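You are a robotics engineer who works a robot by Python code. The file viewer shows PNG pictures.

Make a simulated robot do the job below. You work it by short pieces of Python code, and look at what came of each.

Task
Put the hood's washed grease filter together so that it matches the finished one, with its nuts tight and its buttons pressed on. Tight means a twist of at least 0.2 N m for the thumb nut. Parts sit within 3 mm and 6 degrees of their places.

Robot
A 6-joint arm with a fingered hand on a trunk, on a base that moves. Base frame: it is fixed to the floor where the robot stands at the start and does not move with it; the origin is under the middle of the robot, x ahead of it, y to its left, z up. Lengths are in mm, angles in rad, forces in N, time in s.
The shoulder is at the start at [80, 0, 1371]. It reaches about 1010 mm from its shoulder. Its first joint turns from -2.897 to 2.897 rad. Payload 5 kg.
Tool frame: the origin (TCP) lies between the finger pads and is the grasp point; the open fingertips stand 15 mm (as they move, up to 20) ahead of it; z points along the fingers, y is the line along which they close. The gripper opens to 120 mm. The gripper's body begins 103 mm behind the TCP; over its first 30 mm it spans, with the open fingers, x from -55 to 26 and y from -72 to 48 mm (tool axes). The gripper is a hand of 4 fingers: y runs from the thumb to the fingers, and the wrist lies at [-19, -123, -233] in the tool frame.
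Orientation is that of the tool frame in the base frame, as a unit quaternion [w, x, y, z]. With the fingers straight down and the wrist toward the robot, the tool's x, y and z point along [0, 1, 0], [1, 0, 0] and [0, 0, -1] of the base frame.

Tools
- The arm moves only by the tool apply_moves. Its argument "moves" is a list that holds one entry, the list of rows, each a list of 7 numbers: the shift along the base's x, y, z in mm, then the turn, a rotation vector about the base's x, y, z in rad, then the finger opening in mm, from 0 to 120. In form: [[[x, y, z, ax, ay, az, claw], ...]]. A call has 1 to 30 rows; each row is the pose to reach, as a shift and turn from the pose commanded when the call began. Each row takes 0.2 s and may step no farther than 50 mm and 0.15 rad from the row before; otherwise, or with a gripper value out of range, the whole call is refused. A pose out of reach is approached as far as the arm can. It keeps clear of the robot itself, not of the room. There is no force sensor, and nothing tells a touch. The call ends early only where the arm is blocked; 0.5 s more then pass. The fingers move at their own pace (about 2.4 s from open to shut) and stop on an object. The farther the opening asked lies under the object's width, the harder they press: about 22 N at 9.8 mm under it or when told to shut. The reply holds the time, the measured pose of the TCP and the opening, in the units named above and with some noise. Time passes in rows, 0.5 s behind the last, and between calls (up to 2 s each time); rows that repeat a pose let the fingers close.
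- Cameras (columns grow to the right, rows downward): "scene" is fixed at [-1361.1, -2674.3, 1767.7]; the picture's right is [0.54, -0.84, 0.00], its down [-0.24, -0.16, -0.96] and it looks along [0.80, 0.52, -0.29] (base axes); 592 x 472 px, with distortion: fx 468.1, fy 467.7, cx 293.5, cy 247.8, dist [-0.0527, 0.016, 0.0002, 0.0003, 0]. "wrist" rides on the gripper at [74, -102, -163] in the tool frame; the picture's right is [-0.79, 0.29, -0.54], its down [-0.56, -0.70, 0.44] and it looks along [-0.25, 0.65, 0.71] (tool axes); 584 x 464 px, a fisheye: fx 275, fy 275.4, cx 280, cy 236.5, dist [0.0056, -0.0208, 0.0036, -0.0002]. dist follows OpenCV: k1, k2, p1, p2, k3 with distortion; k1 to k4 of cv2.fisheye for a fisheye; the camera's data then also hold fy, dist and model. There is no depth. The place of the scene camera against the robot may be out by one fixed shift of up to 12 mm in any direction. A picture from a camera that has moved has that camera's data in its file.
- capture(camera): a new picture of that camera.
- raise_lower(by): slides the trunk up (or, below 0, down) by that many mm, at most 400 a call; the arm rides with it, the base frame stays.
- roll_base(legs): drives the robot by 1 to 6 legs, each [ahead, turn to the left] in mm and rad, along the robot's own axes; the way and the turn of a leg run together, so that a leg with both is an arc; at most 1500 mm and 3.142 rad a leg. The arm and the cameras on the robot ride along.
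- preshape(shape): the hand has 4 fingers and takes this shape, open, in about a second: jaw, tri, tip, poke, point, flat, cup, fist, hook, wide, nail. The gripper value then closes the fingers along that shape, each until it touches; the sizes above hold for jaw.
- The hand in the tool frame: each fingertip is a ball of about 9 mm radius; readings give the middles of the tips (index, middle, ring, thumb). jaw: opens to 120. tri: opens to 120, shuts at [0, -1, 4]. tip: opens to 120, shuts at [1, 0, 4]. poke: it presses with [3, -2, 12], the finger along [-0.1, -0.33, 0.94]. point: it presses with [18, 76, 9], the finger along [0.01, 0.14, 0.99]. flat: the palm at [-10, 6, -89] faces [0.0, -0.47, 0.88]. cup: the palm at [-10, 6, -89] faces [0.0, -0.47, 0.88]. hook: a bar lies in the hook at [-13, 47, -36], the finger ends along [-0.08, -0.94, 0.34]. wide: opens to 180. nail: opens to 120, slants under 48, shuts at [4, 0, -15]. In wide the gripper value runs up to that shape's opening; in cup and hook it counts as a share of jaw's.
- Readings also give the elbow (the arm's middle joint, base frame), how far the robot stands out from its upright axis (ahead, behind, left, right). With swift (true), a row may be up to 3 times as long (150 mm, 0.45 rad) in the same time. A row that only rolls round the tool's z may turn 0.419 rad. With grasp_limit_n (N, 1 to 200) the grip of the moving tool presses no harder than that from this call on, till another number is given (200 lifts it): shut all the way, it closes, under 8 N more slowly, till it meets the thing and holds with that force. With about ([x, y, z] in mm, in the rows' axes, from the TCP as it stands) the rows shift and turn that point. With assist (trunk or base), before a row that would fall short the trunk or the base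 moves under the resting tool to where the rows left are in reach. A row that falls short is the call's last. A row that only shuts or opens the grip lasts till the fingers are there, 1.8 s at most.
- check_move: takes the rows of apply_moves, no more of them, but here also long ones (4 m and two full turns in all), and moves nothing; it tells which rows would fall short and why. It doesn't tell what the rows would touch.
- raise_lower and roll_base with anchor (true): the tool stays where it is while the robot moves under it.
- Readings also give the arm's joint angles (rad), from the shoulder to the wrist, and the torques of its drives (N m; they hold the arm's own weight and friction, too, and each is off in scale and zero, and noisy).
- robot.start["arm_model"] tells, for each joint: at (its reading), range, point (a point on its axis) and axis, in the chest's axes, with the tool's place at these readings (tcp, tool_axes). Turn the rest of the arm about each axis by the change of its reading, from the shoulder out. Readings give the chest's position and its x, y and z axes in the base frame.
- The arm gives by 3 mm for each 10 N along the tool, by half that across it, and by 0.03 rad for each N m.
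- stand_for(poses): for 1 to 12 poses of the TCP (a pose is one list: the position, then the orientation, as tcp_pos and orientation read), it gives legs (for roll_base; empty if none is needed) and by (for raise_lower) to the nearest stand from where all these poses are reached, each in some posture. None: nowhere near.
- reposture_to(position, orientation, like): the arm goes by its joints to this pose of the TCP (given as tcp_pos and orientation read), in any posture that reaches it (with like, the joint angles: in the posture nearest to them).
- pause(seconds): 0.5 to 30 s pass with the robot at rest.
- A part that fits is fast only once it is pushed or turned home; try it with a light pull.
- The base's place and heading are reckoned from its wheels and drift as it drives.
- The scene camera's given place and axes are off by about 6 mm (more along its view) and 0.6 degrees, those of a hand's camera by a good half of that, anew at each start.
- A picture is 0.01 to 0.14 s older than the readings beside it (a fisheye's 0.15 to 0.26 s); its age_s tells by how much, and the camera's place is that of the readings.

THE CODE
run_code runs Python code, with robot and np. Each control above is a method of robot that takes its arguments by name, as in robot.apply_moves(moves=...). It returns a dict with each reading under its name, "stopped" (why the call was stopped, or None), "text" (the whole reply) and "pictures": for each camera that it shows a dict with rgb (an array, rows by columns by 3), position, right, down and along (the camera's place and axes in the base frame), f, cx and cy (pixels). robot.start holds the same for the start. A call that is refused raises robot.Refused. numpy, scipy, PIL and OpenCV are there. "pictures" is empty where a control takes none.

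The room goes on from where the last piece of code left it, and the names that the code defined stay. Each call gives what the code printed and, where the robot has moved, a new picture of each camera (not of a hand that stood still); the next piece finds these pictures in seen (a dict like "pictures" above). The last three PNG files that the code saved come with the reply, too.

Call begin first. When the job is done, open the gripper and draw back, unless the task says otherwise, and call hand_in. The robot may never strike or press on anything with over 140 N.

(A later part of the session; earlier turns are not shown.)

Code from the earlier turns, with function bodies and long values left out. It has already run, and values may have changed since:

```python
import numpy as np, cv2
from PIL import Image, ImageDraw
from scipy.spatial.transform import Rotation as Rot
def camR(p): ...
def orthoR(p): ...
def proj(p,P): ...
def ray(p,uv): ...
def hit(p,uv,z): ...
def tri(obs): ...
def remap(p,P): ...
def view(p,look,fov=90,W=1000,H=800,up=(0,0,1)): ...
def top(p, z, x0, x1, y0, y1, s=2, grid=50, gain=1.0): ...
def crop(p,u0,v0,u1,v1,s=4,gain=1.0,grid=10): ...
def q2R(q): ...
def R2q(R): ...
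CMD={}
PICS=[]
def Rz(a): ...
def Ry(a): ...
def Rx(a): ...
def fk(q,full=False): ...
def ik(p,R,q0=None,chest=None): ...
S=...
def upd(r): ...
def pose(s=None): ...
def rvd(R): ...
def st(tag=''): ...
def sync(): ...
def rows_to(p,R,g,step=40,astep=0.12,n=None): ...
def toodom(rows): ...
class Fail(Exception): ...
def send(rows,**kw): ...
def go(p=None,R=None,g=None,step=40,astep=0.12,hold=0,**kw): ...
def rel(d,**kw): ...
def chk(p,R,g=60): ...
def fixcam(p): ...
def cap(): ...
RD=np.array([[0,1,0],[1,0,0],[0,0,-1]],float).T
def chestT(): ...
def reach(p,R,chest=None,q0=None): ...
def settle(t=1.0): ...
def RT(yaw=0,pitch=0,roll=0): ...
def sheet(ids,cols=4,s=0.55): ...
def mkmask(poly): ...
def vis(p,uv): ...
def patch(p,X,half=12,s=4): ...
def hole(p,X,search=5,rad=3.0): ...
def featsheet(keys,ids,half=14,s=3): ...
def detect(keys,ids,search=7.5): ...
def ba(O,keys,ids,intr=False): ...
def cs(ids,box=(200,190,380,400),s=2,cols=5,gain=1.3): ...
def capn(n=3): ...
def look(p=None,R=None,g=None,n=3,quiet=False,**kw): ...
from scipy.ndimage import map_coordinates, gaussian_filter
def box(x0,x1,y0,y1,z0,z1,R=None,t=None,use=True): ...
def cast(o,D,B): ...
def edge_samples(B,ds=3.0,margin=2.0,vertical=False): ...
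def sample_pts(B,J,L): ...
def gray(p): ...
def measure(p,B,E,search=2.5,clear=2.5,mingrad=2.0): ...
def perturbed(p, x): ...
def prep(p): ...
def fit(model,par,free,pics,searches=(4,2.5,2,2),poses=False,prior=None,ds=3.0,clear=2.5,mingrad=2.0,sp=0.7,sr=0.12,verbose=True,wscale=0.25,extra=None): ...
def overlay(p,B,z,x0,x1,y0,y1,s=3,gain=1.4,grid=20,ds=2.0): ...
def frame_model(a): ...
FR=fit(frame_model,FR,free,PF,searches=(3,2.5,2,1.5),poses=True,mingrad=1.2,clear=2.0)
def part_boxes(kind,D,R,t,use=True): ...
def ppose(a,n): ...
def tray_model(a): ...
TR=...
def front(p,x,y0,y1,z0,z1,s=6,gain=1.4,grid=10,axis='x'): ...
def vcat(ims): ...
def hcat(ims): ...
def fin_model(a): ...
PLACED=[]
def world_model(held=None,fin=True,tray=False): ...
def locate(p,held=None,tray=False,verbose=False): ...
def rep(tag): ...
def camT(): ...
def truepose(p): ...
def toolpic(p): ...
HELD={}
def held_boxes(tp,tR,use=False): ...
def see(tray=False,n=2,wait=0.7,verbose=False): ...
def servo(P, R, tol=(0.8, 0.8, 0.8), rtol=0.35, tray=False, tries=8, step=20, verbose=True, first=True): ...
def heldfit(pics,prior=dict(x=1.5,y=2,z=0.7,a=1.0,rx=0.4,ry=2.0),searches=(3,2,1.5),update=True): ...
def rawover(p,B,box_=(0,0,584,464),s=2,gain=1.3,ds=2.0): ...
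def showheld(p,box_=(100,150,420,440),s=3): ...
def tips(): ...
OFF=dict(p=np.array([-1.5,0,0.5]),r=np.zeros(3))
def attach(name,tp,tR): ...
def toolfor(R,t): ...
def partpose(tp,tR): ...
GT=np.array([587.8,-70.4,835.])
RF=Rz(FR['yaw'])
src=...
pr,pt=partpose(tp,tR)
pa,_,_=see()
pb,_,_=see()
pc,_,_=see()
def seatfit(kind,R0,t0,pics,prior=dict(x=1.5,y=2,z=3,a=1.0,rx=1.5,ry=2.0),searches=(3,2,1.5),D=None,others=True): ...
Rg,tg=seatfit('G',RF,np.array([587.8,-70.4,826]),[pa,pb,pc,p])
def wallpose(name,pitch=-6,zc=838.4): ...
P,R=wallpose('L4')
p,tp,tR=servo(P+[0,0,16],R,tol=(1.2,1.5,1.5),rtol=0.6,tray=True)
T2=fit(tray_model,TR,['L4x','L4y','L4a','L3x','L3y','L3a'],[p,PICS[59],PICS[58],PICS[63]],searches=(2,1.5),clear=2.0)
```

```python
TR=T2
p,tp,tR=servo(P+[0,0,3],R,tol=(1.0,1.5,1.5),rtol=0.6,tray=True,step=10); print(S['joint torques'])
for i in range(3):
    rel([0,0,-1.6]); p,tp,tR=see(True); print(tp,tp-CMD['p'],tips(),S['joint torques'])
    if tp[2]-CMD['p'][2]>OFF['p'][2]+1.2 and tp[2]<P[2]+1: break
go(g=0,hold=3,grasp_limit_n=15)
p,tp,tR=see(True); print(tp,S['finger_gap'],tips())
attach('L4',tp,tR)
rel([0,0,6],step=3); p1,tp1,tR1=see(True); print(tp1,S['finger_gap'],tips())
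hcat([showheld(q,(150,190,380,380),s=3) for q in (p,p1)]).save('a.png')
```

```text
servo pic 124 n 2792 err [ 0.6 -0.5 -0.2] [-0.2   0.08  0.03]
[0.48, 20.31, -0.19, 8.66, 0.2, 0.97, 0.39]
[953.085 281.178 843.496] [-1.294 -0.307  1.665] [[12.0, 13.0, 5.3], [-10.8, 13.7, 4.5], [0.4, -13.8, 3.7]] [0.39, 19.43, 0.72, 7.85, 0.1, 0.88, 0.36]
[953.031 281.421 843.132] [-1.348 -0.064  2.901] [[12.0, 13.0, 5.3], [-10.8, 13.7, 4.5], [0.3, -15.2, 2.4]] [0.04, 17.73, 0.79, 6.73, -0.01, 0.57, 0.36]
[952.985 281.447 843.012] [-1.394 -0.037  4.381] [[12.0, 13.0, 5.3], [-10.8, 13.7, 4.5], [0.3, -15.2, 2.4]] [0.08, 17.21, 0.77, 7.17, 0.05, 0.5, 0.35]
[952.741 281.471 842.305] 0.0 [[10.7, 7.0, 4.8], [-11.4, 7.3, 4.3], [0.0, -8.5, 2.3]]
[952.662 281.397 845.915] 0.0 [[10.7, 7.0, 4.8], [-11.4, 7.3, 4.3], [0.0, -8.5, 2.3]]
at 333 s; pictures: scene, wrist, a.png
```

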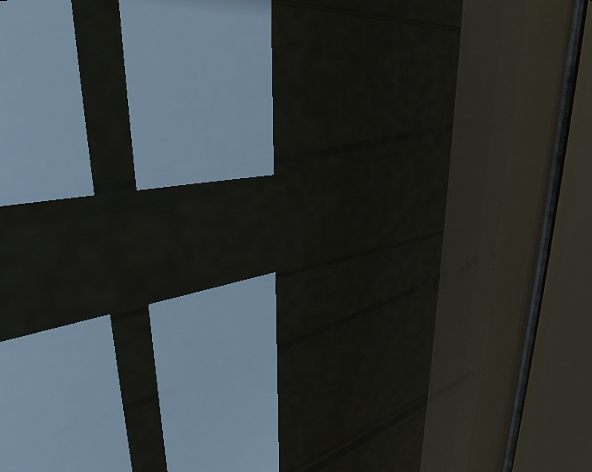

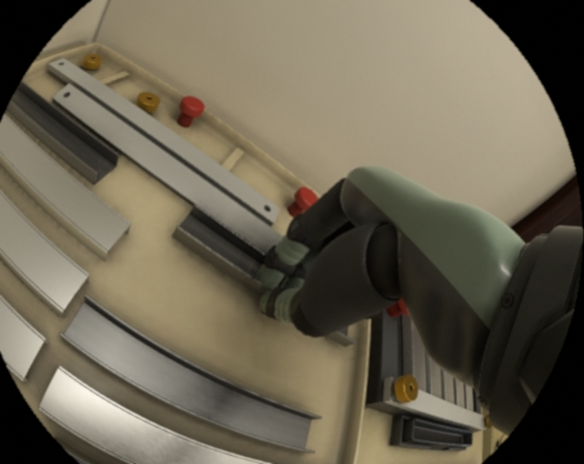

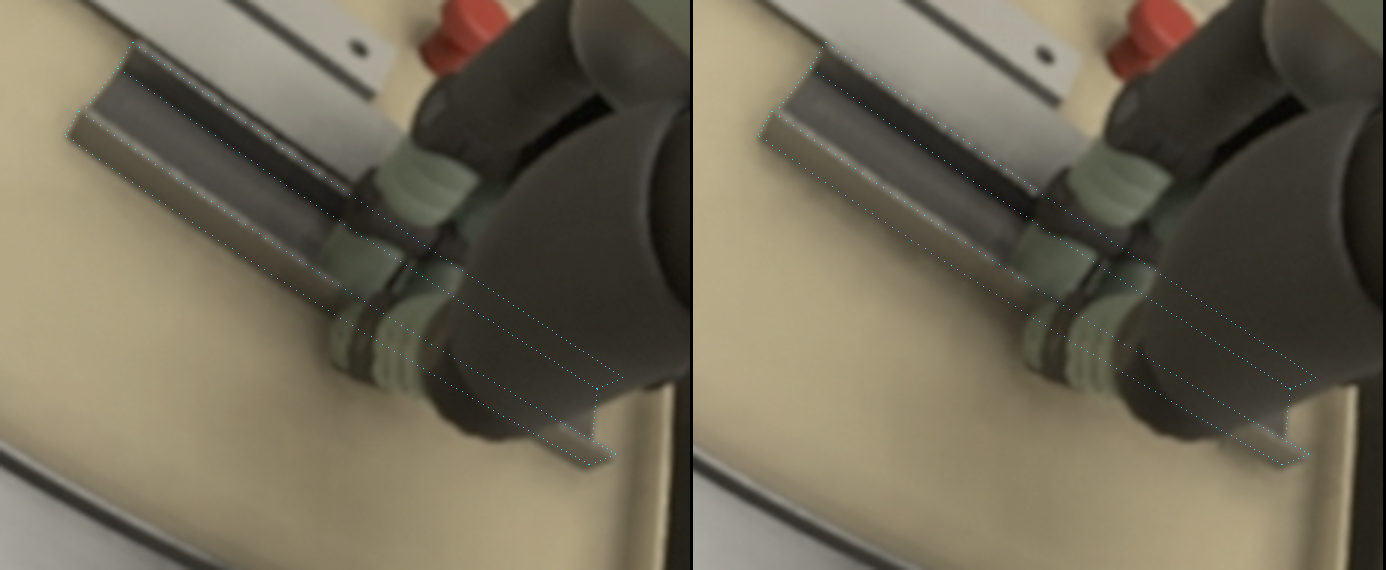

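```python
rel([-10,0,20],step=8); p2,_,_=see(True); settle(3); p3,_,_=see(True); print(tips())
for q in (p,p1,p2,p3): heldfit([q],update=False,prior=dict(x=1.5,y=2,z=1,a=1.0,rx=0.6,ry=4.0))
hcat([showheld(q,(150,190,380,380),s=3) for q in (p2,p3)]).save('a.png')
for k in range(6):
    t=np.array([FR['x'],FR['y'],824.5])+RF@np.array([0,(k-2.5)*44,0])
    for s in (-90,90):
        P,R=toolfor(RF@Rz(s),t); print(k,s,P.round(0),reach(P,R),reach(P+[0,0,60],R)['margin'])
```

```text
[[12.0, 7.7, 4.5], [-11.4, 7.3, 4.3], [0.0, -8.5, 2.3]]
n [470] mad 0.21 x=-1.5(0.7) y=-0.4(0.4) z=-0.4(0.8) a=-0.6(0.5) rx=0.2(0.5) ry=-0.6(0.7)
n [320] mad 0.17 x=-0.4(0.8) y=-0.3(0.4) z=-0.4(0.9) a=-0.3(0.5) rx=-0.0(0.5) ry=5.4(0.5)
n [326] mad 0.18 x=-0.4(0.8) y=-0.3(0.4) z=-0.5(0.9) a=-0.4(0.5) rx=-0.0(0.5) ry=5.3(0.5)
n [302] mad 0.14 x=-0.8(0.8) y=0.3(0.4) z=-0.6(0.9) a=0.4(0.5) rx=-0.2(0.5) ry=4.9(0.5)
0 -90 [ 717. -165.  839.] {'q': array([ 0.63,  0.3 ,  0.  ,  1.39, -0.62, -1.26,  1.01]), 'err': 0.0, 'margin': 0.75, 'elbow': array([ 416.,  177., 1056.]), 'wrist': array([ 697.,  -19., 1058.])} 0.61
0 90 [ 717. -193.  839.] {'q': array([ 0.95,  1.01,  0.  ,  0.21,  0.42, -1.69, -2.56]), 'err': 69.4, 'margin': 0.17, 'elbow': array([ 506.,  -27., 1251.]), 'wrist': array([ 688., -273., 1099.])} 0.17
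1 -90 [ 717. -121.  839.] {'q': array([ 0.55,  0.24,  0.  ,  1.48, -0.65, -1.33,  1.06]), 'err': 0.0, 'margin': 0.68, 'elbow': array([ 402.,  199., 1047.]), 'wrist': array([ 696.,   25., 1058.])} 0.54
1 90 [ 717. -149.  839.] {'q': array([ 0.91,  1.  ,  0.  ,  0.21,  0.44, -1.71, -2.52]), 'err': 45.9, 'margin': 0.17, 'elbow': array([ 514.,  -16., 1244.]), 'wrist': array([ 703., -253., 1086.])} 0.17
2 -90 [716. -77. 839.] {'q': array([ 0.47,  0.18,  0.  ,  1.55, -0.67, -1.39,  1.11]), 'err': 0.0, 'margin': 0.61, 'elbow': array([ 389.,  218., 1040.]), 'wrist': array([ 696.,   69., 1058.])} 0.48
2 90 [ 717. -105.  839.] {'q': array([ 0.87,  0.98,  0.  ,  0.21,  0.47, -1.72, -2.49]), 'err': 23.3, 'margin': 0.17, 'elbow': array([ 522.,   -4., 1237.]), 'wrist': array([ 719., -231., 1073.])} 0.17
3 -90 [716. -33. 839.] {'q': array([ 0.38,  0.14,  0.  ,  1.61, -0.69, -1.46,  1.17]), 'err': 0.0, 'margin': 0.55, 'elbow': array([ 376.,  233., 1036.]), 'wrist': array([ 696.,  113., 1058.])} 0.42
3 90 [716. -61. 839.] {'q': array([ 0.83,  0.95,  0.  ,  0.21,  0.49, -1.73, -2.46]), 'err': 1.8, 'margin': 0.17, 'elbow': array([ 531.,    9., 1230.]), 'wrist': array([ 735., -206., 1059.])} 0.0
4 -90 [715.  11. 839.] {'q': array([ 0.28,  0.1 ,  0.  ,  1.65, -0.72, -1.53,  1.24]), 'err': 0.0, 'margin': 0.48, 'elbow': array([ 366.,  246., 1033.]), 'wrist': array([ 695.,  157., 1058.])} 0.35
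4 90 [716. -17. 839.] {'q': array([ 0.78,  0.7 ,  0.  ,  0.72,  0.55, -1.94, -2.28]), 'err': 0.0, 'margin': 0.07, 'elbow': array([ 498.,   65., 1146.]), 'wrist': array([ 736., -164., 1058.])} 0.0
5 -90 [715.  55. 839.] {'q': array([ 0.18,  0.08,  0.  ,  1.68, -0.74, -1.6 ,  1.31]), 'err': 0.0, 'margin': 0.41, 'elbow': array([ 358.,  256., 1031.]), 'wrist': array([ 695.,  201., 1058.])} 0.28
5 90 [715.  27. 839.] {'q': array([ 0.73,  0.58,  0.  ,  0.95,  0.6 , -2.  , -2.17]), 'err': 0.0, 'margin': 0.01, 'elbow': array([ 480.,  101., 1113.]), 'wrist': array([ 736., -120., 1058.])} 0.0
at 338 s; pictures: scene, wrist, a.png
```

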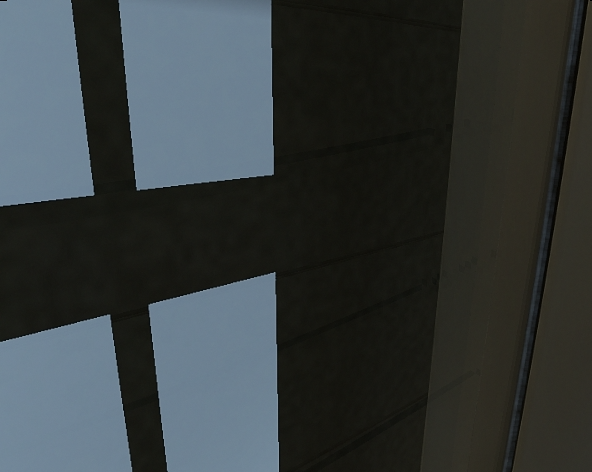

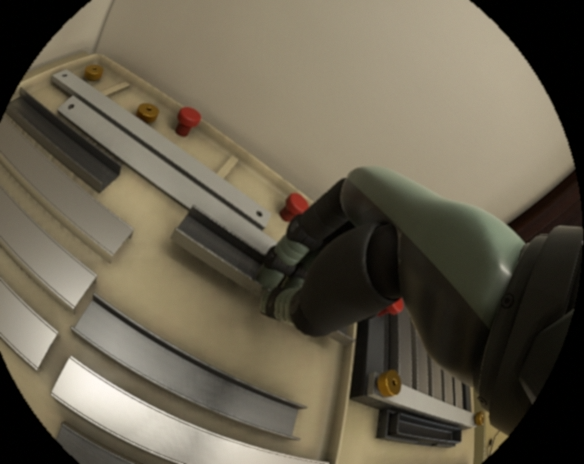

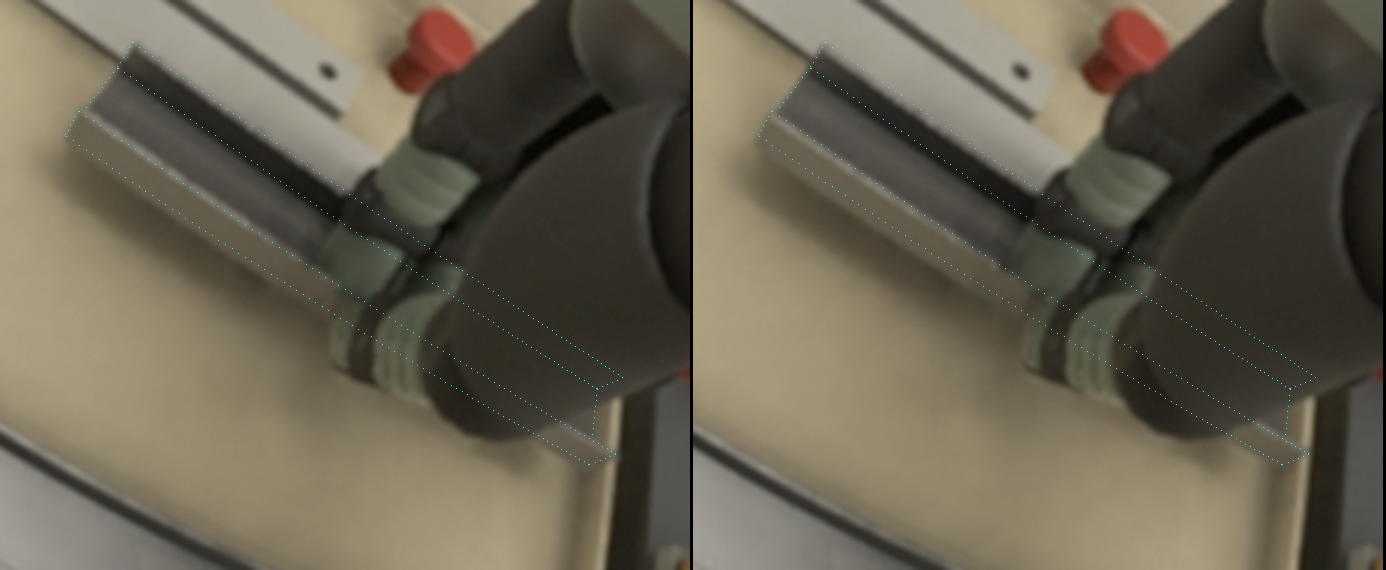

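```python
def slotL(k,z=824.5): return np.array([FR['x'],FR['y'],z])+RF@np.array([0,(k-2.5)*44,0])
RS=RF@Rz(-90)
go(CMD['p']*[1,1,0]+[0,0,915],step=15)
P,R=toolfor(RS,slotL(2)); 
go([800,130,915],Rz(45)@R,step=30,astep=0.1)
go([660,230,870],R,step=30,astep=0.1) if False else None
go(P*[1,1,0]+[0,0,915],R,step=30,astep=0.1); q1,_,_=see()
go(P+[0,0,35],R,step=15); q2,_,_=see()
for q in (q1,q2): heldfit([q],update=False,prior=dict(x=1.5,y=2,z=1,a=1.0,rx=0.6,ry=4.0))
hcat([showheld(q,(150,190,380,380),s=3) for q in (q1,q2)]).save('a.png'); print(tips())
```

```text
n [474] mad 0.56 x=-2.6(0.7) y=0.4(0.7) z=-0.2(0.8) a=0.6(0.5) rx=0.1(0.5) ry=2.3(0.9)
n [466] mad 0.61 x=-2.7(0.7) y=-0.1(0.5) z=-0.4(0.8) a=0.7(0.5) rx=0.0(0.5) ry=2.4(0.8)
[[11.2, 6.0, 3.8], [-11.4, 7.3, 4.3], [0.0, -8.5, 2.3]]
at 346 s; pictures: scene, wrist, a.png
```

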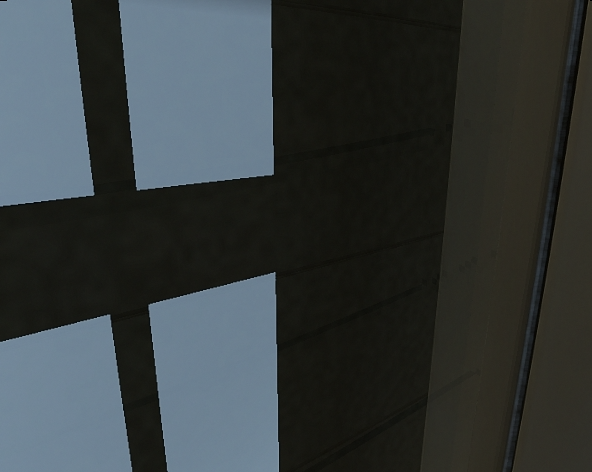

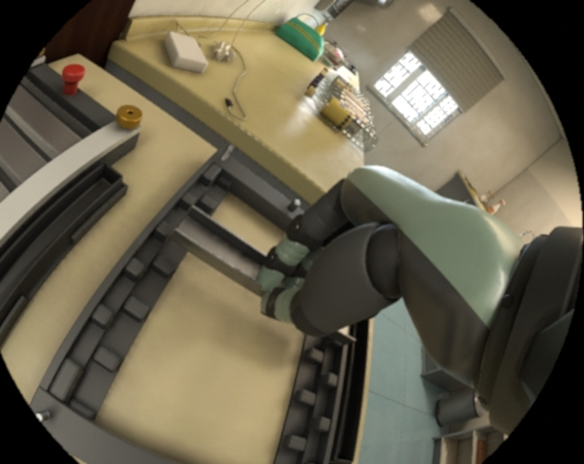

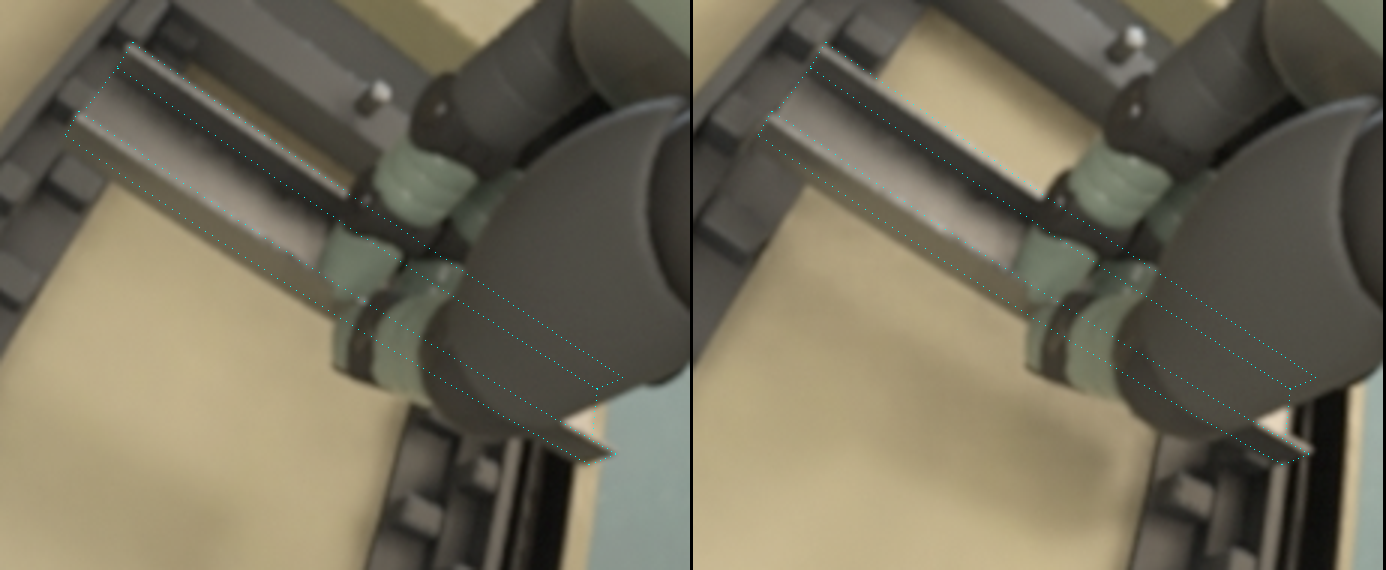

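```python
open('/workdir/h8.py','w').write('''
def held_edges(kind):
    # (start, end, direction of the brighter side or None, weight); the camera is on the -x side
    if kind=='L':
        w,l,h,th=15.0,90.0,12.0,1.5
        return [((-w,-l+2,0),(-w,l-2,0),(-1,0,-1),1.0),((-w,-l+2,h),(-w,l-2,h),(1,0,1),0.5),((w-th,-l+2,h),(w-th,l-2,h),(1,0,1),0.5),
                ((-5,l,th),(w-3,l,th),None,0.7),((-w,l,2),(-w,l,h-2),None,0.7),((-w,-l,2),(-w,-l,h-2),None,0.7),((w-th,l,3),(w-th,l,h-2),None,0.5)]
    if kind=='U':
        w,l,h=15.1,103.3,12.0
        return [((-w,-l+2,0),(-w,l-2,0),None,1.0),((-w,-l+2,h),(-w,l-2,h),(1,0,1),1.0),((w,-l+2,h),(w,l-2,h),None,1.0),
                ((-w+2,l,h),(w-2,l,h),None,1.0),((-w+2,-l,h),(w-2,-l,h),None,1.0),((-w,l,2),(-w,l,h-2),None,0.7),((-w,-l,2),(-w,-l,h-2),None,0.7)]
    if kind=='R':
        w,l,h=TR['Rw']/2,TR['Rl']/2,TR['Rh']
        return [((-w,-l+2,0),(-w,l-2,0),None,0.5),((-w,-l+2,h),(-w,l-2,h),(1,0,1),1.0),((w,-l+2,h),(w,l-2,h),None,1.0),
                ((-w+2,l,h),(w-2,l,h),None,1.0),((-w+2,-l,h),(w-2,-l,h),None,1.0)]
def efit(edges,R0,t0,pics,prior,searches=(3,2,1.5),mingrad=3.0,wscale=0.2,verbose=True):
    Pl=[];Tl=[];Bl=[];Wl=[];El=[]
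    for k,(a,b,bd,w) in enumerate(edges):
        a=np.array(a,float);b=np.array(b,float);n=max(2,int(np.linalg.norm(b-a)/1.5))
        for s in np.linspace(0,1,n): Pl.append(a+(b-a)*s);Tl.append((b-a)/np.linalg.norm(b-a));Bl.append(np.zeros(3) if bd is None else np.array(bd,float));Wl.append(w);El.append(k)
    Pl,Tl,Bl,Wl,El=map(np.array,(Pl,Tl,Bl,Wl,El)); names=['x','y','z','a','rx','ry']; sg=np.array([prior.get(k,1e-3) for k in names])
    def pose_(x): return R0@Rz(x[3])@Rx(x[4])@Ry(x[5]),t0+R0@x[:3]
    x=np.zeros(6)
    for se in searches:
        R,t=pose_(x); P=Pl@R.T+t; Ms=[]
        for p in pics:
            uv=proj(p,P); tt=proj(p,P+Tl@R.T*0.5)-uv; tt/=np.linalg.norm(tt,axis=1)[:,None]+1e-9; n=np.stack([-tt[:,1],tt[:,0]],1)
            pol=np.sign(((proj(p,P+Bl@R.T*0.5)-uv)*n).sum(1))*(np.abs(Bl).sum(1)>0)
            idx=np.where(vis(p,uv+3*n)&vis(p,uv-3*n))[0]
            s=np.arange(-se-0.5,se+0.51,0.25); g=gray(p); prof=0
            for w in(-1,0,1):
                q=uv[idx,None,:]+s[None,:,None]*n[idx,None,:]+w*tt[idx,None,:]; prof=prof+map_coordinates(g,[q[...,1],q[...,0]],order=1,mode='nearest')/3
            prof=gaussian_filter(prof,(0,2),mode='nearest'); gr=prof[:,4:]-prof[:,:-4]
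            gr=np.where(pol[idx,None]==0,np.abs(gr),gr*pol[idx,None]); ss=s[2:-2]; k=gr.argmax(1); ar=np.arange(len(k))
            good=(k>0)&(k<gr.shape[1]-1)&(gr[ar,k]>mingrad); k=np.clip(k,1,gr.shape[1]-2)
            a,b,c=gr[ar,k-1],gr[ar,k],gr[ar,k+1]; off=ss[k]+0.125*(a-c)/(a-2*b+c-1e-9); idx=idx[good]
            Ms.append((idx,uv[idx]+off[good,None]*n[idx],n[idx],np.clip(b[good]/12,0.3,1)*Wl[idx]))
        def res(x):
            R,t=pose_(x); P=Pl@R.T+t
            return np.concatenate([((proj(p,P[i])-u)*n).sum(1) for p,(i,u,n,w) in zip(pics,Ms)])
        W=np.concatenate([m[3] for m in Ms])*wscale/0.3
        for inner in range(5):
            r=res(x); J=np.stack([(res(x+np.eye(6)[k]*0.01)-r)/0.01 for k in range(6)],1); ww=W**2/(1+(r/max(0.5,se/4))**2)
            H=J.T@(J*ww[:,None])+np.diag(1/sg**2); x=x-np.linalg.solve(H,J.T@(r*ww)+x/sg**2)
    r=res(x); EE=np.concatenate([El[m[0]] for m in Ms]); sd=np.sqrt(np.diag(np.linalg.inv(H)))
    if verbose: print('  efit',' '.join('%s=%.1f(%.1f)'%(k,v,s) for k,v,s in zip(names,x,sd) if k in prior),'| edges',[(int((EE==k).sum()),round(float(np.median(r[EE==k])),1)) if (EE==k).any() else None for k in range(len(edges))])
    efit.x=x
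    return pose_(x)
def hfit(pics,prior=dict(x=2,y=2,z=0.6,a=1.2,rx=0.25,ry=2.0),update=True,**kw):
    R,t=efit(held_edges(HELD['kind']),HELD['R'],HELD['t'],[toolpic(p) for p in pics],prior,**kw)
    if update: HELD['R'],HELD['t']=R,t
    return R,t
def showheld(p,box_=(100,150,420,440),s=3):
    D=dict(TR,Lw=30,Lh=12,th=1.5,Uh=12)
    return rawover(toolpic(p),part_boxes(HELD['kind'],D,HELD['R'],HELD['t']),box_,s,ds=3)
''')
exec(open('/workdir/h8.py').read())
HELD['t']=HELD['t']+HELD['R']@np.array([0,0,-0.6])   # true floor is 827.4
for q in (p,p1,p2,p3,q1,q2): hfit([q],update=False)
hfit([q1,q2])
showheld(q2,(150,190,380,380),s=6).save('a.png')
```

```text
efit x=-0.8(0.5) y=-0.5(0.4) z=-0.2(0.6) a=-0.7(0.3) rx=0.0(0.2) ry=0.7(1.3) | edges [(56, 0.0), (55, -0.0), (42, 0.2), (11, -0.0), (5, -0.2), (5, 0.5), (4, -0.1)]
  efit x=-1.0(0.6) y=-0.4(0.4) z=-0.1(0.6) a=-0.3(0.4) rx=0.0(0.2) ry=0.8(1.3) | edges [(46, 0.3), (49, -0.3), (42, 0.2), (10, -0.1), (5, -0.0), (4, 0.4), (4, -0.2)]
  efit x=-0.7(0.8) y=-0.4(0.4) z=-0.1(0.6) a=-0.2(0.6) rx=-0.0(0.2) ry=0.6(1.4) | edges [(1, -0.1), (41, -0.1), (42, 0.1), (10, -0.1), (5, 0.1), (3, -0.7), (4, -0.3)]
  efit x=-1.2(0.8) y=0.1(0.4) z=-0.1(0.6) a=0.6(0.6) rx=-0.0(0.2) ry=0.3(1.4) | edges [(1, 0.0), (42, -0.1), (42, 0.1), (11, 0.0), (5, -0.0), (4, -0.2), (4, -0.1)]
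  efit x=-1.2(0.5) y=0.4(0.8) z=-0.2(0.6) a=0.9(0.4) rx=-0.0(0.2) ry=1.3(1.3) | edges [(55, 0.1), (54, -0.5), (43, 0.2), (8, -0.3), (2, -0.1), (5, 0.7), (3, -0.7)]
  efit x=-1.4(0.6) y=-0.2(0.7) z=-0.1(0.6) a=0.9(0.4) rx=-0.0(0.2) ry=0.8(1.4) | edges [(49, 0.1), (56, -0.8), (42, -0.1), (9, -0.1), (2, -0.5), (5, -0.1), (3, -0.3)]
  efit x=-1.3(0.5) y=0.2(0.6) z=-0.1(0.5) a=0.9(0.3) rx=-0.0(0.2) ry=1.5(1.1) | edges [(103, 0.1), (110, -0.6), (86, 0.0), (17, -0.1), (4, -0.3), (9, 0.9), (6, -0.2)]
at 346 s; pictures: a.png
```

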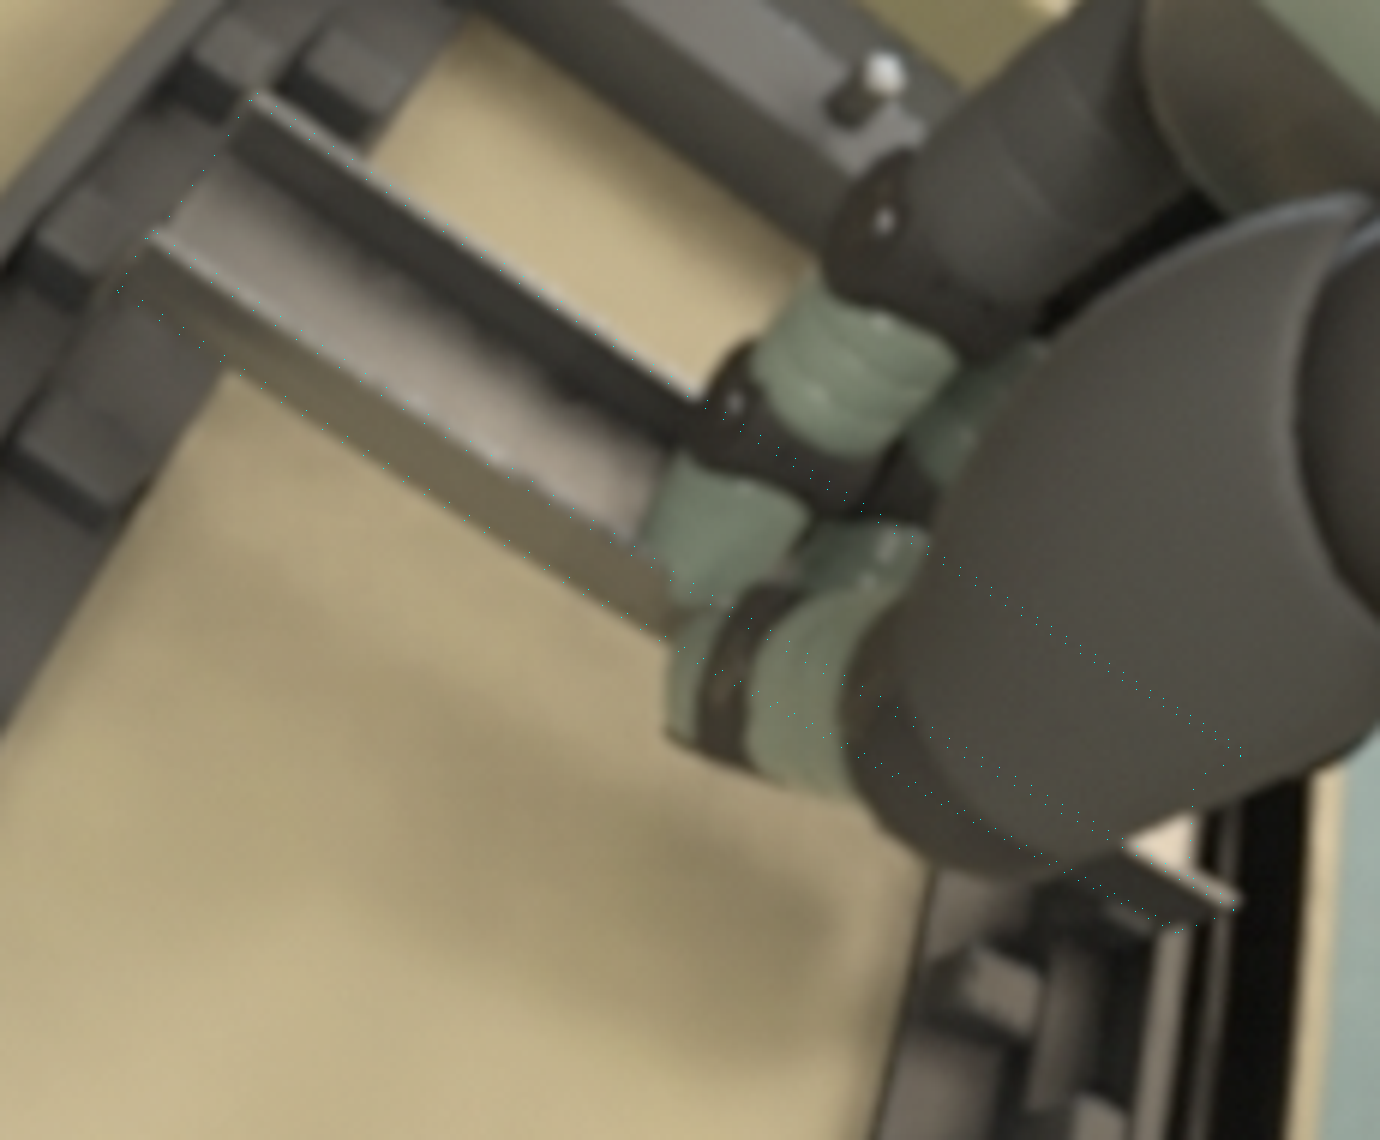

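```python
open('/workdir/h9.py','w').write('''
def toolfor(R,t):
    tR=R@HELD['R'].T; return t-tR@HELD['t'],tR
def partpose(tp,tR): return tR@HELD['R'],tp+tR@HELD['t']
HPRIOR=dict(x=0.7,y=0.3,a=0.8)
def pstate(Rt,tt,refit=True,verbose=True,tag=''):
    p,tp,tR=see()
    if refit: hfit([p],prior=HPRIOR,verbose=False,searches=(2,1.5))
    pr,pt=partpose(tp,tR); e=Rt.T@(pt-tt); er=rvd(Rt.T@pr); o=tp-CMD['p']
    if verbose: print('  %s pic %d n %d z %.1f err(across,along,up)'%(tag,p['id'],p['n'],pt[2]),e.round(1),'rot',er.round(2),'true-cmd',o.round(1),'inhand',efit.x[[0,1,3]].round(1) if refit else '')
    return p,tp,tR,e,er
def learn(tp,tR,gain=0.5,z=True):
    o=tp-CMD['p']; orr=Rot.from_matrix(tR@CMD['R'].T).as_rotvec(); d=gain*(o-OFF['p'])
    if not z: d[2]=0
    OFF['p']=np.clip(OFF['p']+d,OFF['c']-OFF['lim'],OFF['c']+OFF['lim']); OFF['r']=np.clip(OFF['r']+gain*(orr-OFF['r']),-0.015,0.015)
def pgo(Rt,tt,step=10):
    P,R=toolfor(Rt,tt); go(P-OFF['p'],Rot.from_rotvec(-OFF['r']).as_matrix()@R,step=step)
def pservo(Rt,tt,tol=0.7,ltol=0.7,ztol=1.5,tries=8,refit=True,half=90,step=10):
    for i in range(tries):
        pgo(Rt,tt,step); p,tp,tR,e,er=pstate(Rt,tt,refit); learn(tp,tR)
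        lat=abs(e[0])+abs(np.radians(er[2]))*half
        if lat<=tol and abs(e[1])<=ltol and abs(e[2])<=ztol: return p,tp,tR,True
    print('  pservo: not within tolerance'); return p,tp,tR,False
''')
exec(open('/workdir/h9.py').read())
pgo(RS,slotL(0,865),step=25)
p,tp,tR,ok=pservo(RS,slotL(0,848),tol=1.0,ltol=0.8)
rawover(p,frame_model(FR)+held_boxes(tp,tR),(120,150,400,400),s=4,gain=1.6).save('a.png')
crop(p,120,150,400,400,s=4,gain=1.6,grid=0).save('b.png')
```

```text
pic 134 n 570 z 847.1 err(across,along,up) [ 0.2 -1.2 -0.9] rot [ 0.54  0.36 -0.35] true-cmd [-2.8 -0.6  1. ] inhand [-0.1 -0.   0. ]
   pic 135 n 542 z 847.2 err(across,along,up) [-1.7 -0.7 -0.8] rot [0.33 0.3  0.  ] true-cmd [-3.   1.3  0.6] inhand [-0. -0. -0.]
   pic 136 n 573 z 847.8 err(across,along,up) [ 1.   0.3 -0.2] rot [0.33 0.18 0.57] true-cmd [-2.2 -0.7  0.8] inhand [-0.1 -0.   0.6]
   pic 137 n 574 z 848.0 err(across,along,up) [ 0.8  0.3 -0. ] rot [ 0.03 -0.18  0.5 ] true-cmd [-2.  -0.9  0.9] inhand [ 0.  -0.   0.4]
   pic 138 n 584 z 848.0 err(across,along,up) [0.3 0.5 0. ] rot [-0.03 -0.2   0.17] true-cmd [-1.6 -0.7  0.9] inhand [ 0.1 -0.   0.2]
at 354 s; pictures: scene, wrist, a.png, b.png
```

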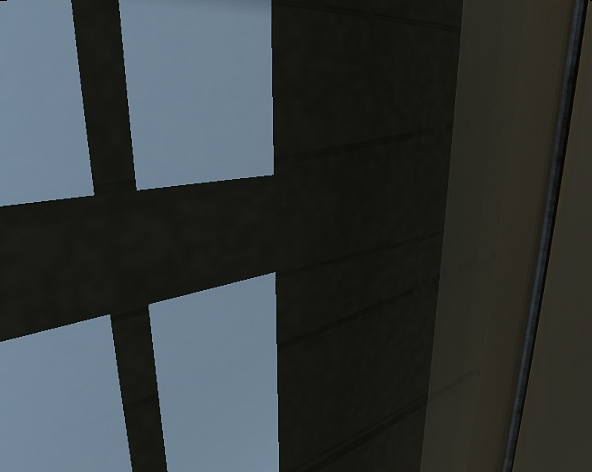

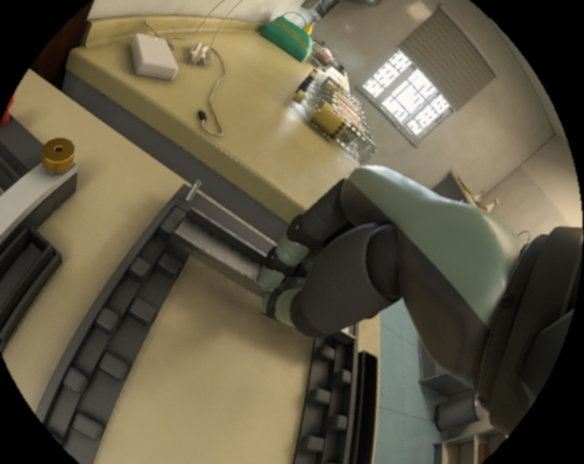

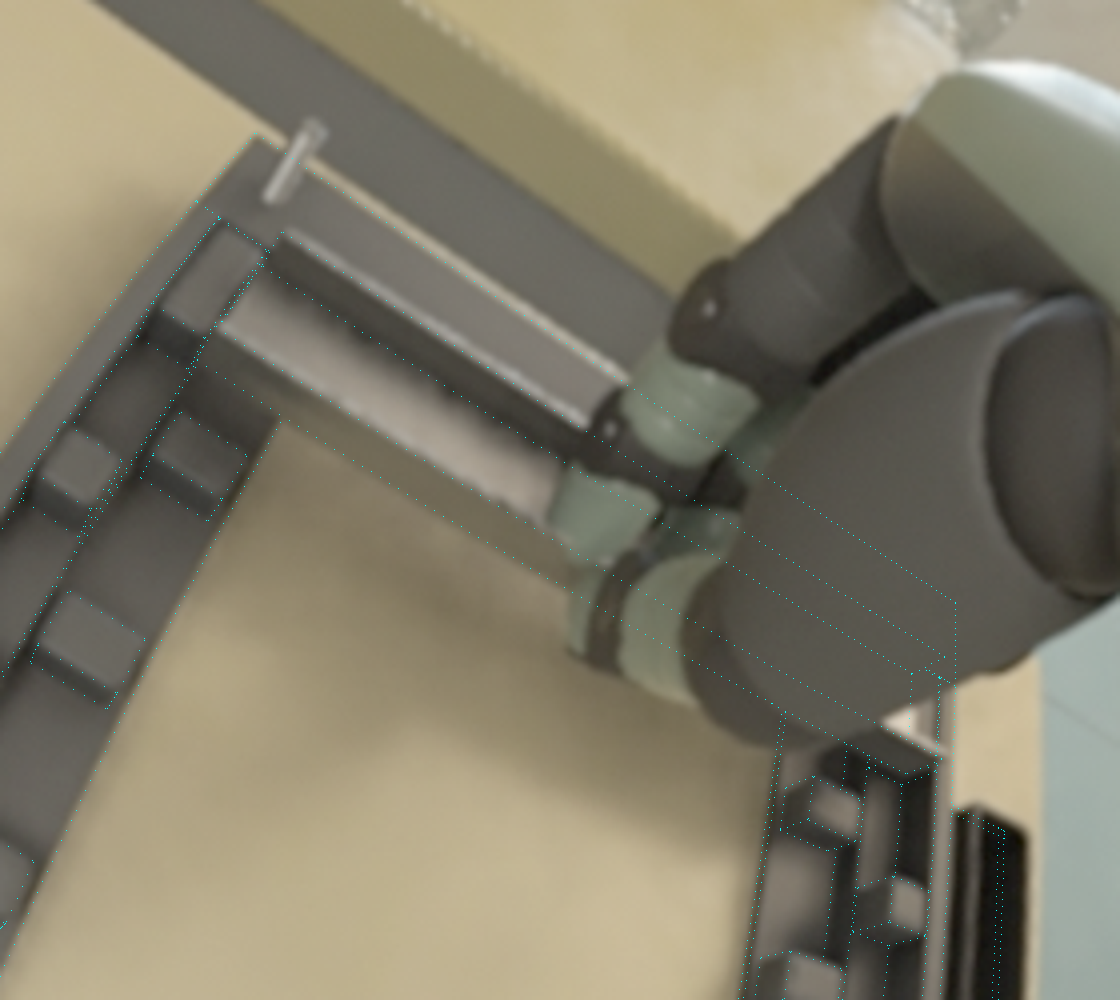

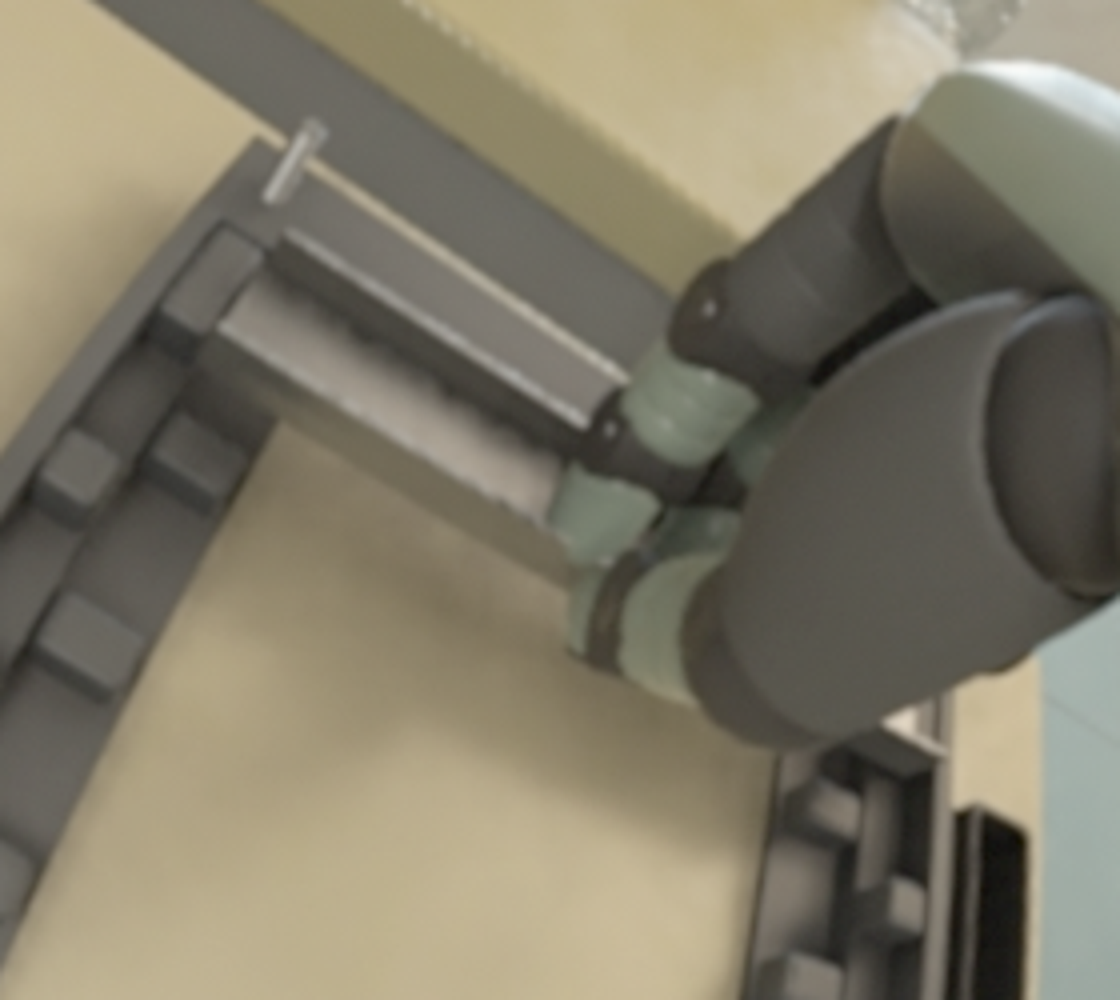

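```python
print(tips(),S['finger_gap'])
for q in (PICS[134],PICS[136],PICS[138]):
    print(q['S']['fingertips']); hfit([q],prior=dict(x=2,y=2,z=1,a=2,rx=2,ry=3),update=False)
hcat([crop(q,160,195,370,360,s=3,gain=1.6,grid=0) for q in (PICS[134],PICS[138])]).save('a.png')
d=(PICS[138]['rgb'].astype(float)-PICS[134]['rgb'])*3+128
Image.fromarray(np.clip(d,0,255).astype(np.uint8)[195:360,160:370]).resize((1050,825),Image.BICUBIC).save('b.png')
```

```text
[[11.2, 6.0, 3.8], [-11.6, 7.9, 5.1], [-1.0, -9.5, 3.0]] 0.0
[[11.2, 6.0, 3.8], [-11.4, 7.3, 4.3], [-33.3, -4.9, -78.0], [0.0, -8.5, 2.3]]
  efit x=-0.1(0.9) y=-0.0(0.6) z=0.0(0.9) a=-0.6(1.1) rx=0.6(1.3) ry=1.0(1.5) | edges [(44, 0.2), (52, -0.4), (43, -0.1), (10, -0.0), (4, 0.9), (5, -0.0), (2, -0.1)]
[[11.2, 6.0, 3.8], [-11.6, 7.9, 5.1], [-33.3, -4.9, -78.0], [-1.0, -9.5, 3.0]]
  efit x=-0.0(0.9) y=-0.3(0.6) z=0.1(0.9) a=-0.1(1.2) rx=0.1(1.4) ry=1.2(1.5) | edges [(43, 0.2), (59, -0.4), (43, -0.1), (10, -0.1), (3, 0.7), (3, -1.0), (4, 0.4)]
[[11.2, 6.0, 3.8], [-11.6, 7.9, 5.1], [-33.3, -4.9, -78.0], [-1.0, -9.5, 3.0]]
  efit x=-0.1(0.8) y=-0.3(0.6) z=0.1(0.9) a=0.0(1.1) rx=-0.2(1.3) ry=1.1(1.5) | edges [(43, 0.1), (59, -0.4), (43, -0.0), (11, -0.1), (3, 0.5), (3, -0.6), (4, 0.5)]
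at 354 s; pictures: a.png, b.png
```

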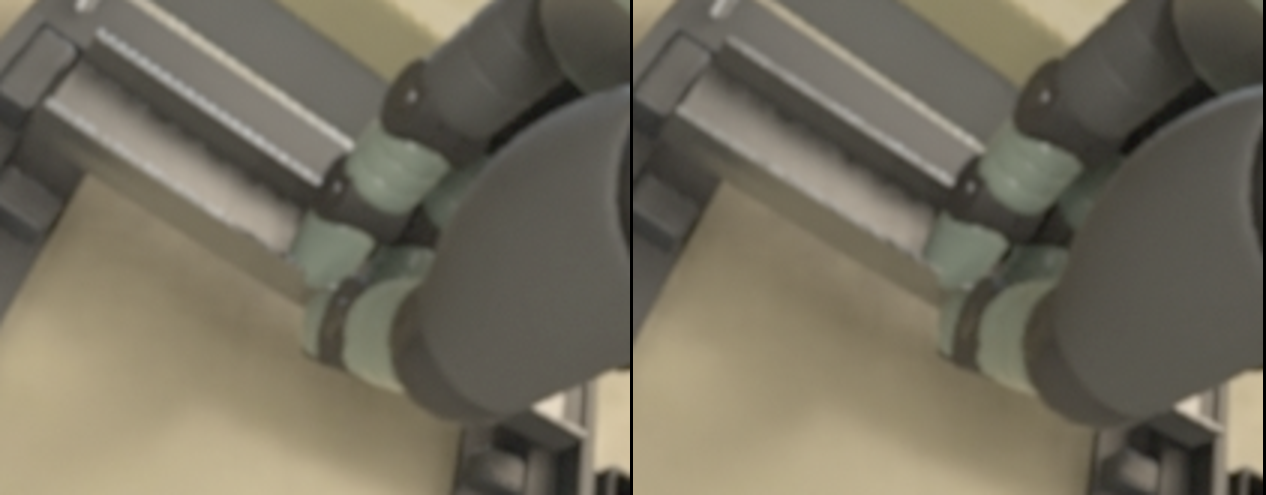

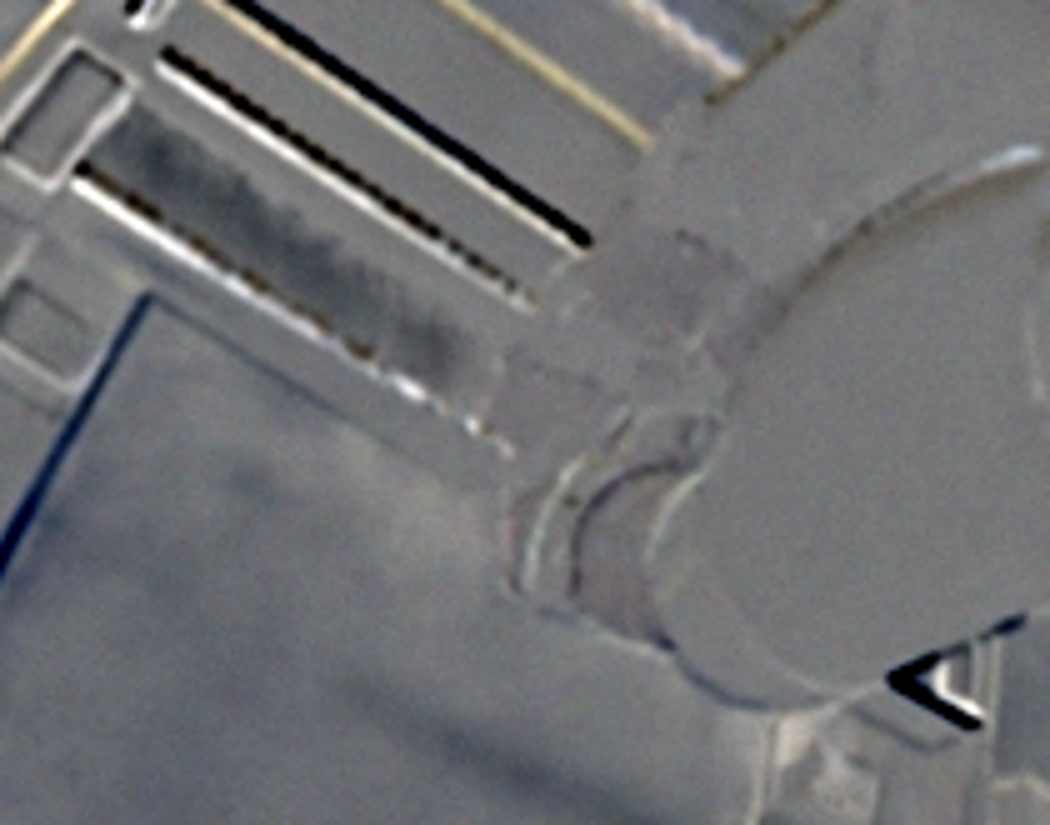

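```python
for z in (842,837):
    pgo(RS,slotL(0,z),step=4); p,tp,tR,e,er=pstate(RS,slotL(0,z)); print(S['joint torques'],tips())
p,tp,tR,ok=pservo(RS,slotL(0,836.5),tol=0.8,ltol=0.8)
crop(p,120,150,400,400,s=4,gain=1.6,grid=0).save('b.png')
```

```text
pic 139 n 568 z 842.6 err(across,along,up) [ 1.2 -0.5  0.6] rot [ 0.03 -0.14  0.25] true-cmd [-2.4 -1.6  1.4] inhand [ 0.1 -0.   0.1]
[1.17, 18.34, 0.67, 8.12, -1.23, 0.38, 0.43] [[11.2, 6.0, 3.8], [-11.6, 7.9, 5.1], [-1.0, -9.5, 3.0]]
   pic 140 n 574 z 837.1 err(across,along,up) [ 0.4 -0.3  0.1] rot [-0.01 -0.07  0.37] true-cmd [-2.3 -0.9  0.9] inhand [ 0.  -0.   0.1]
[1.07, 18.27, 0.42, 8.82, -1.2, 0.43, 0.5] [[11.2, 6.0, 3.8], [-11.6, 7.9, 5.1], [-1.0, -9.5, 3.0]]
   pic 141 n 559 z 837.0 err(across,along,up) [ 0.3 -0.1  0.5] rot [ 0.32  0.18 -0.11] true-cmd [-2.1 -0.9  1.4] inhand [ 0. -0.  0.]
at 359 s; pictures: scene, wrist, b.png
```

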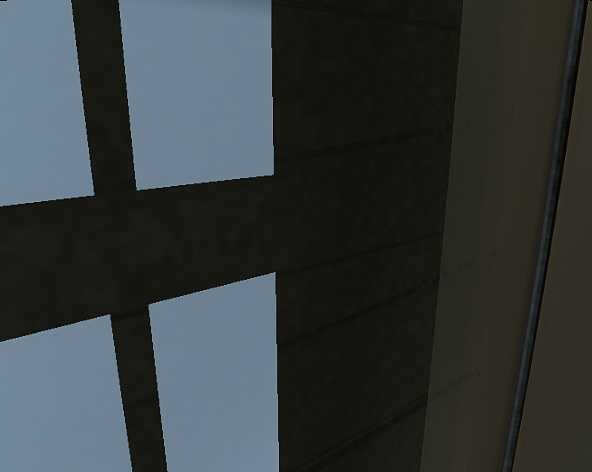

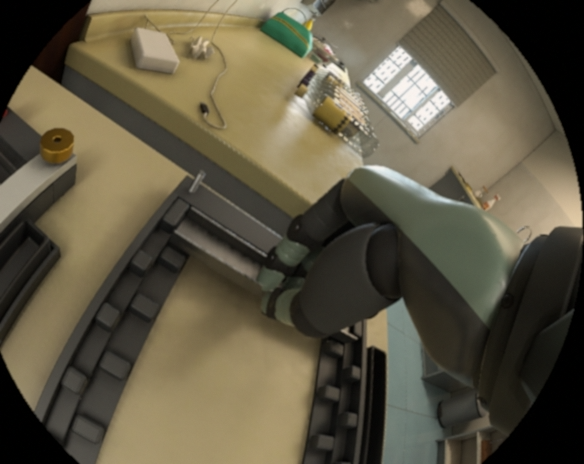

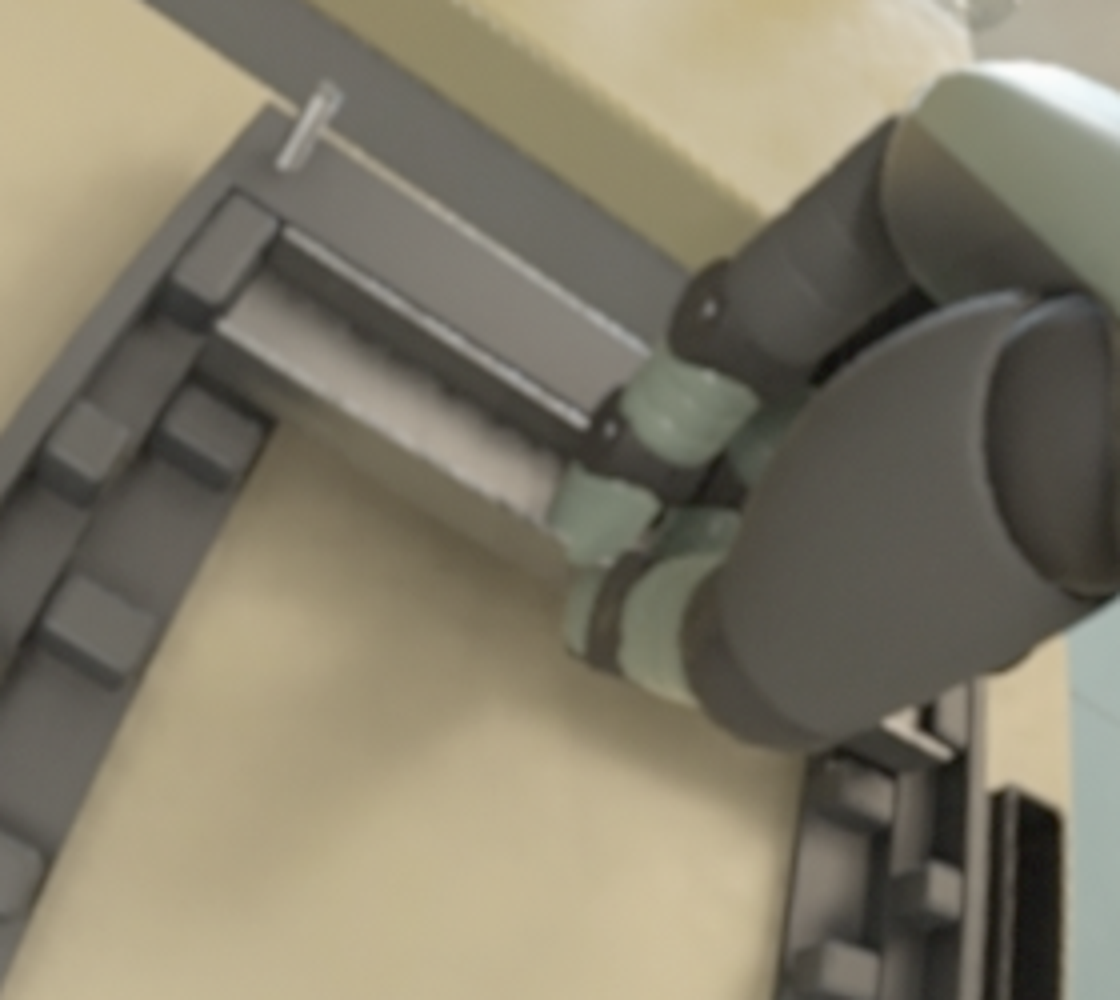

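```python
for z in (832,829,826,824):
    pgo(RS,slotL(0,z),step=3); p,tp,tR,e,er=pstate(RS,slotL(0,z)); print(S['joint torques'],tips())
    if abs(efit.x[3])>1 or (tp-CMD['p'])[2]>3: break
crop(p,120,150,400,400,s=4,gain=1.6,grid=0).save('b.png')
```

```text
pic 142 n 591 z 831.6 err(across,along,up) [-0.2  0.2 -0.4] rot [-0.03 -0.07  0.23] true-cmd [-1.8 -0.6  0.8] inhand [-0.1  0.   0.3]
[0.74, 18.54, 0.48, 7.94, -1.35, 0.41, 0.41] [[11.2, 6.0, 3.8], [-11.6, 7.9, 5.1], [-1.0, -9.5, 3.0]]
   pic 143 n 586 z 828.6 err(across,along,up) [ 0.4  0.  -0.4] rot [-0.04 -0.04  0.32] true-cmd [-2.1 -1.1  0.8] inhand [-0.   0.1  0.1]
[0.99, 18.33, 0.25, 8.7, -1.38, 0.52, 0.53] [[11.2, 6.0, 3.8], [-10.4, 7.5, 4.1], [-0.3, -9.7, 3.1]]
   pic 144 n 598 z 826.4 err(across,along,up) [0.3 0.2 0.4] rot [-0.01 -0.06  0.24] true-cmd [-2.  -1.   1.5] inhand [ 0.   0.1 -0.1]
[0.84, 17.95, 1.03, 7.98, -1.21, 0.42, 0.47] [[11.2, 6.0, 3.8], [-10.4, 7.5, 4.1], [-0.3, -9.7, 3.1]]
   pic 145 n 602 z 826.1 err(across,along,up) [0.3 0.4 2.1] rot [ 0.03 -0.12  0.13] true-cmd [-1.8 -1.1  3.3] inhand [-0.   0.1 -0.1]
[1.42, 16.35, 0.21, 6.79, -0.85, 0.32, 0.4] [[11.2, 6.0, 3.8], [-10.4, 7.5, 4.1], [-0.3, -9.7, 3.1]]
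at 364 s; pictures: scene, wrist, b.png
```

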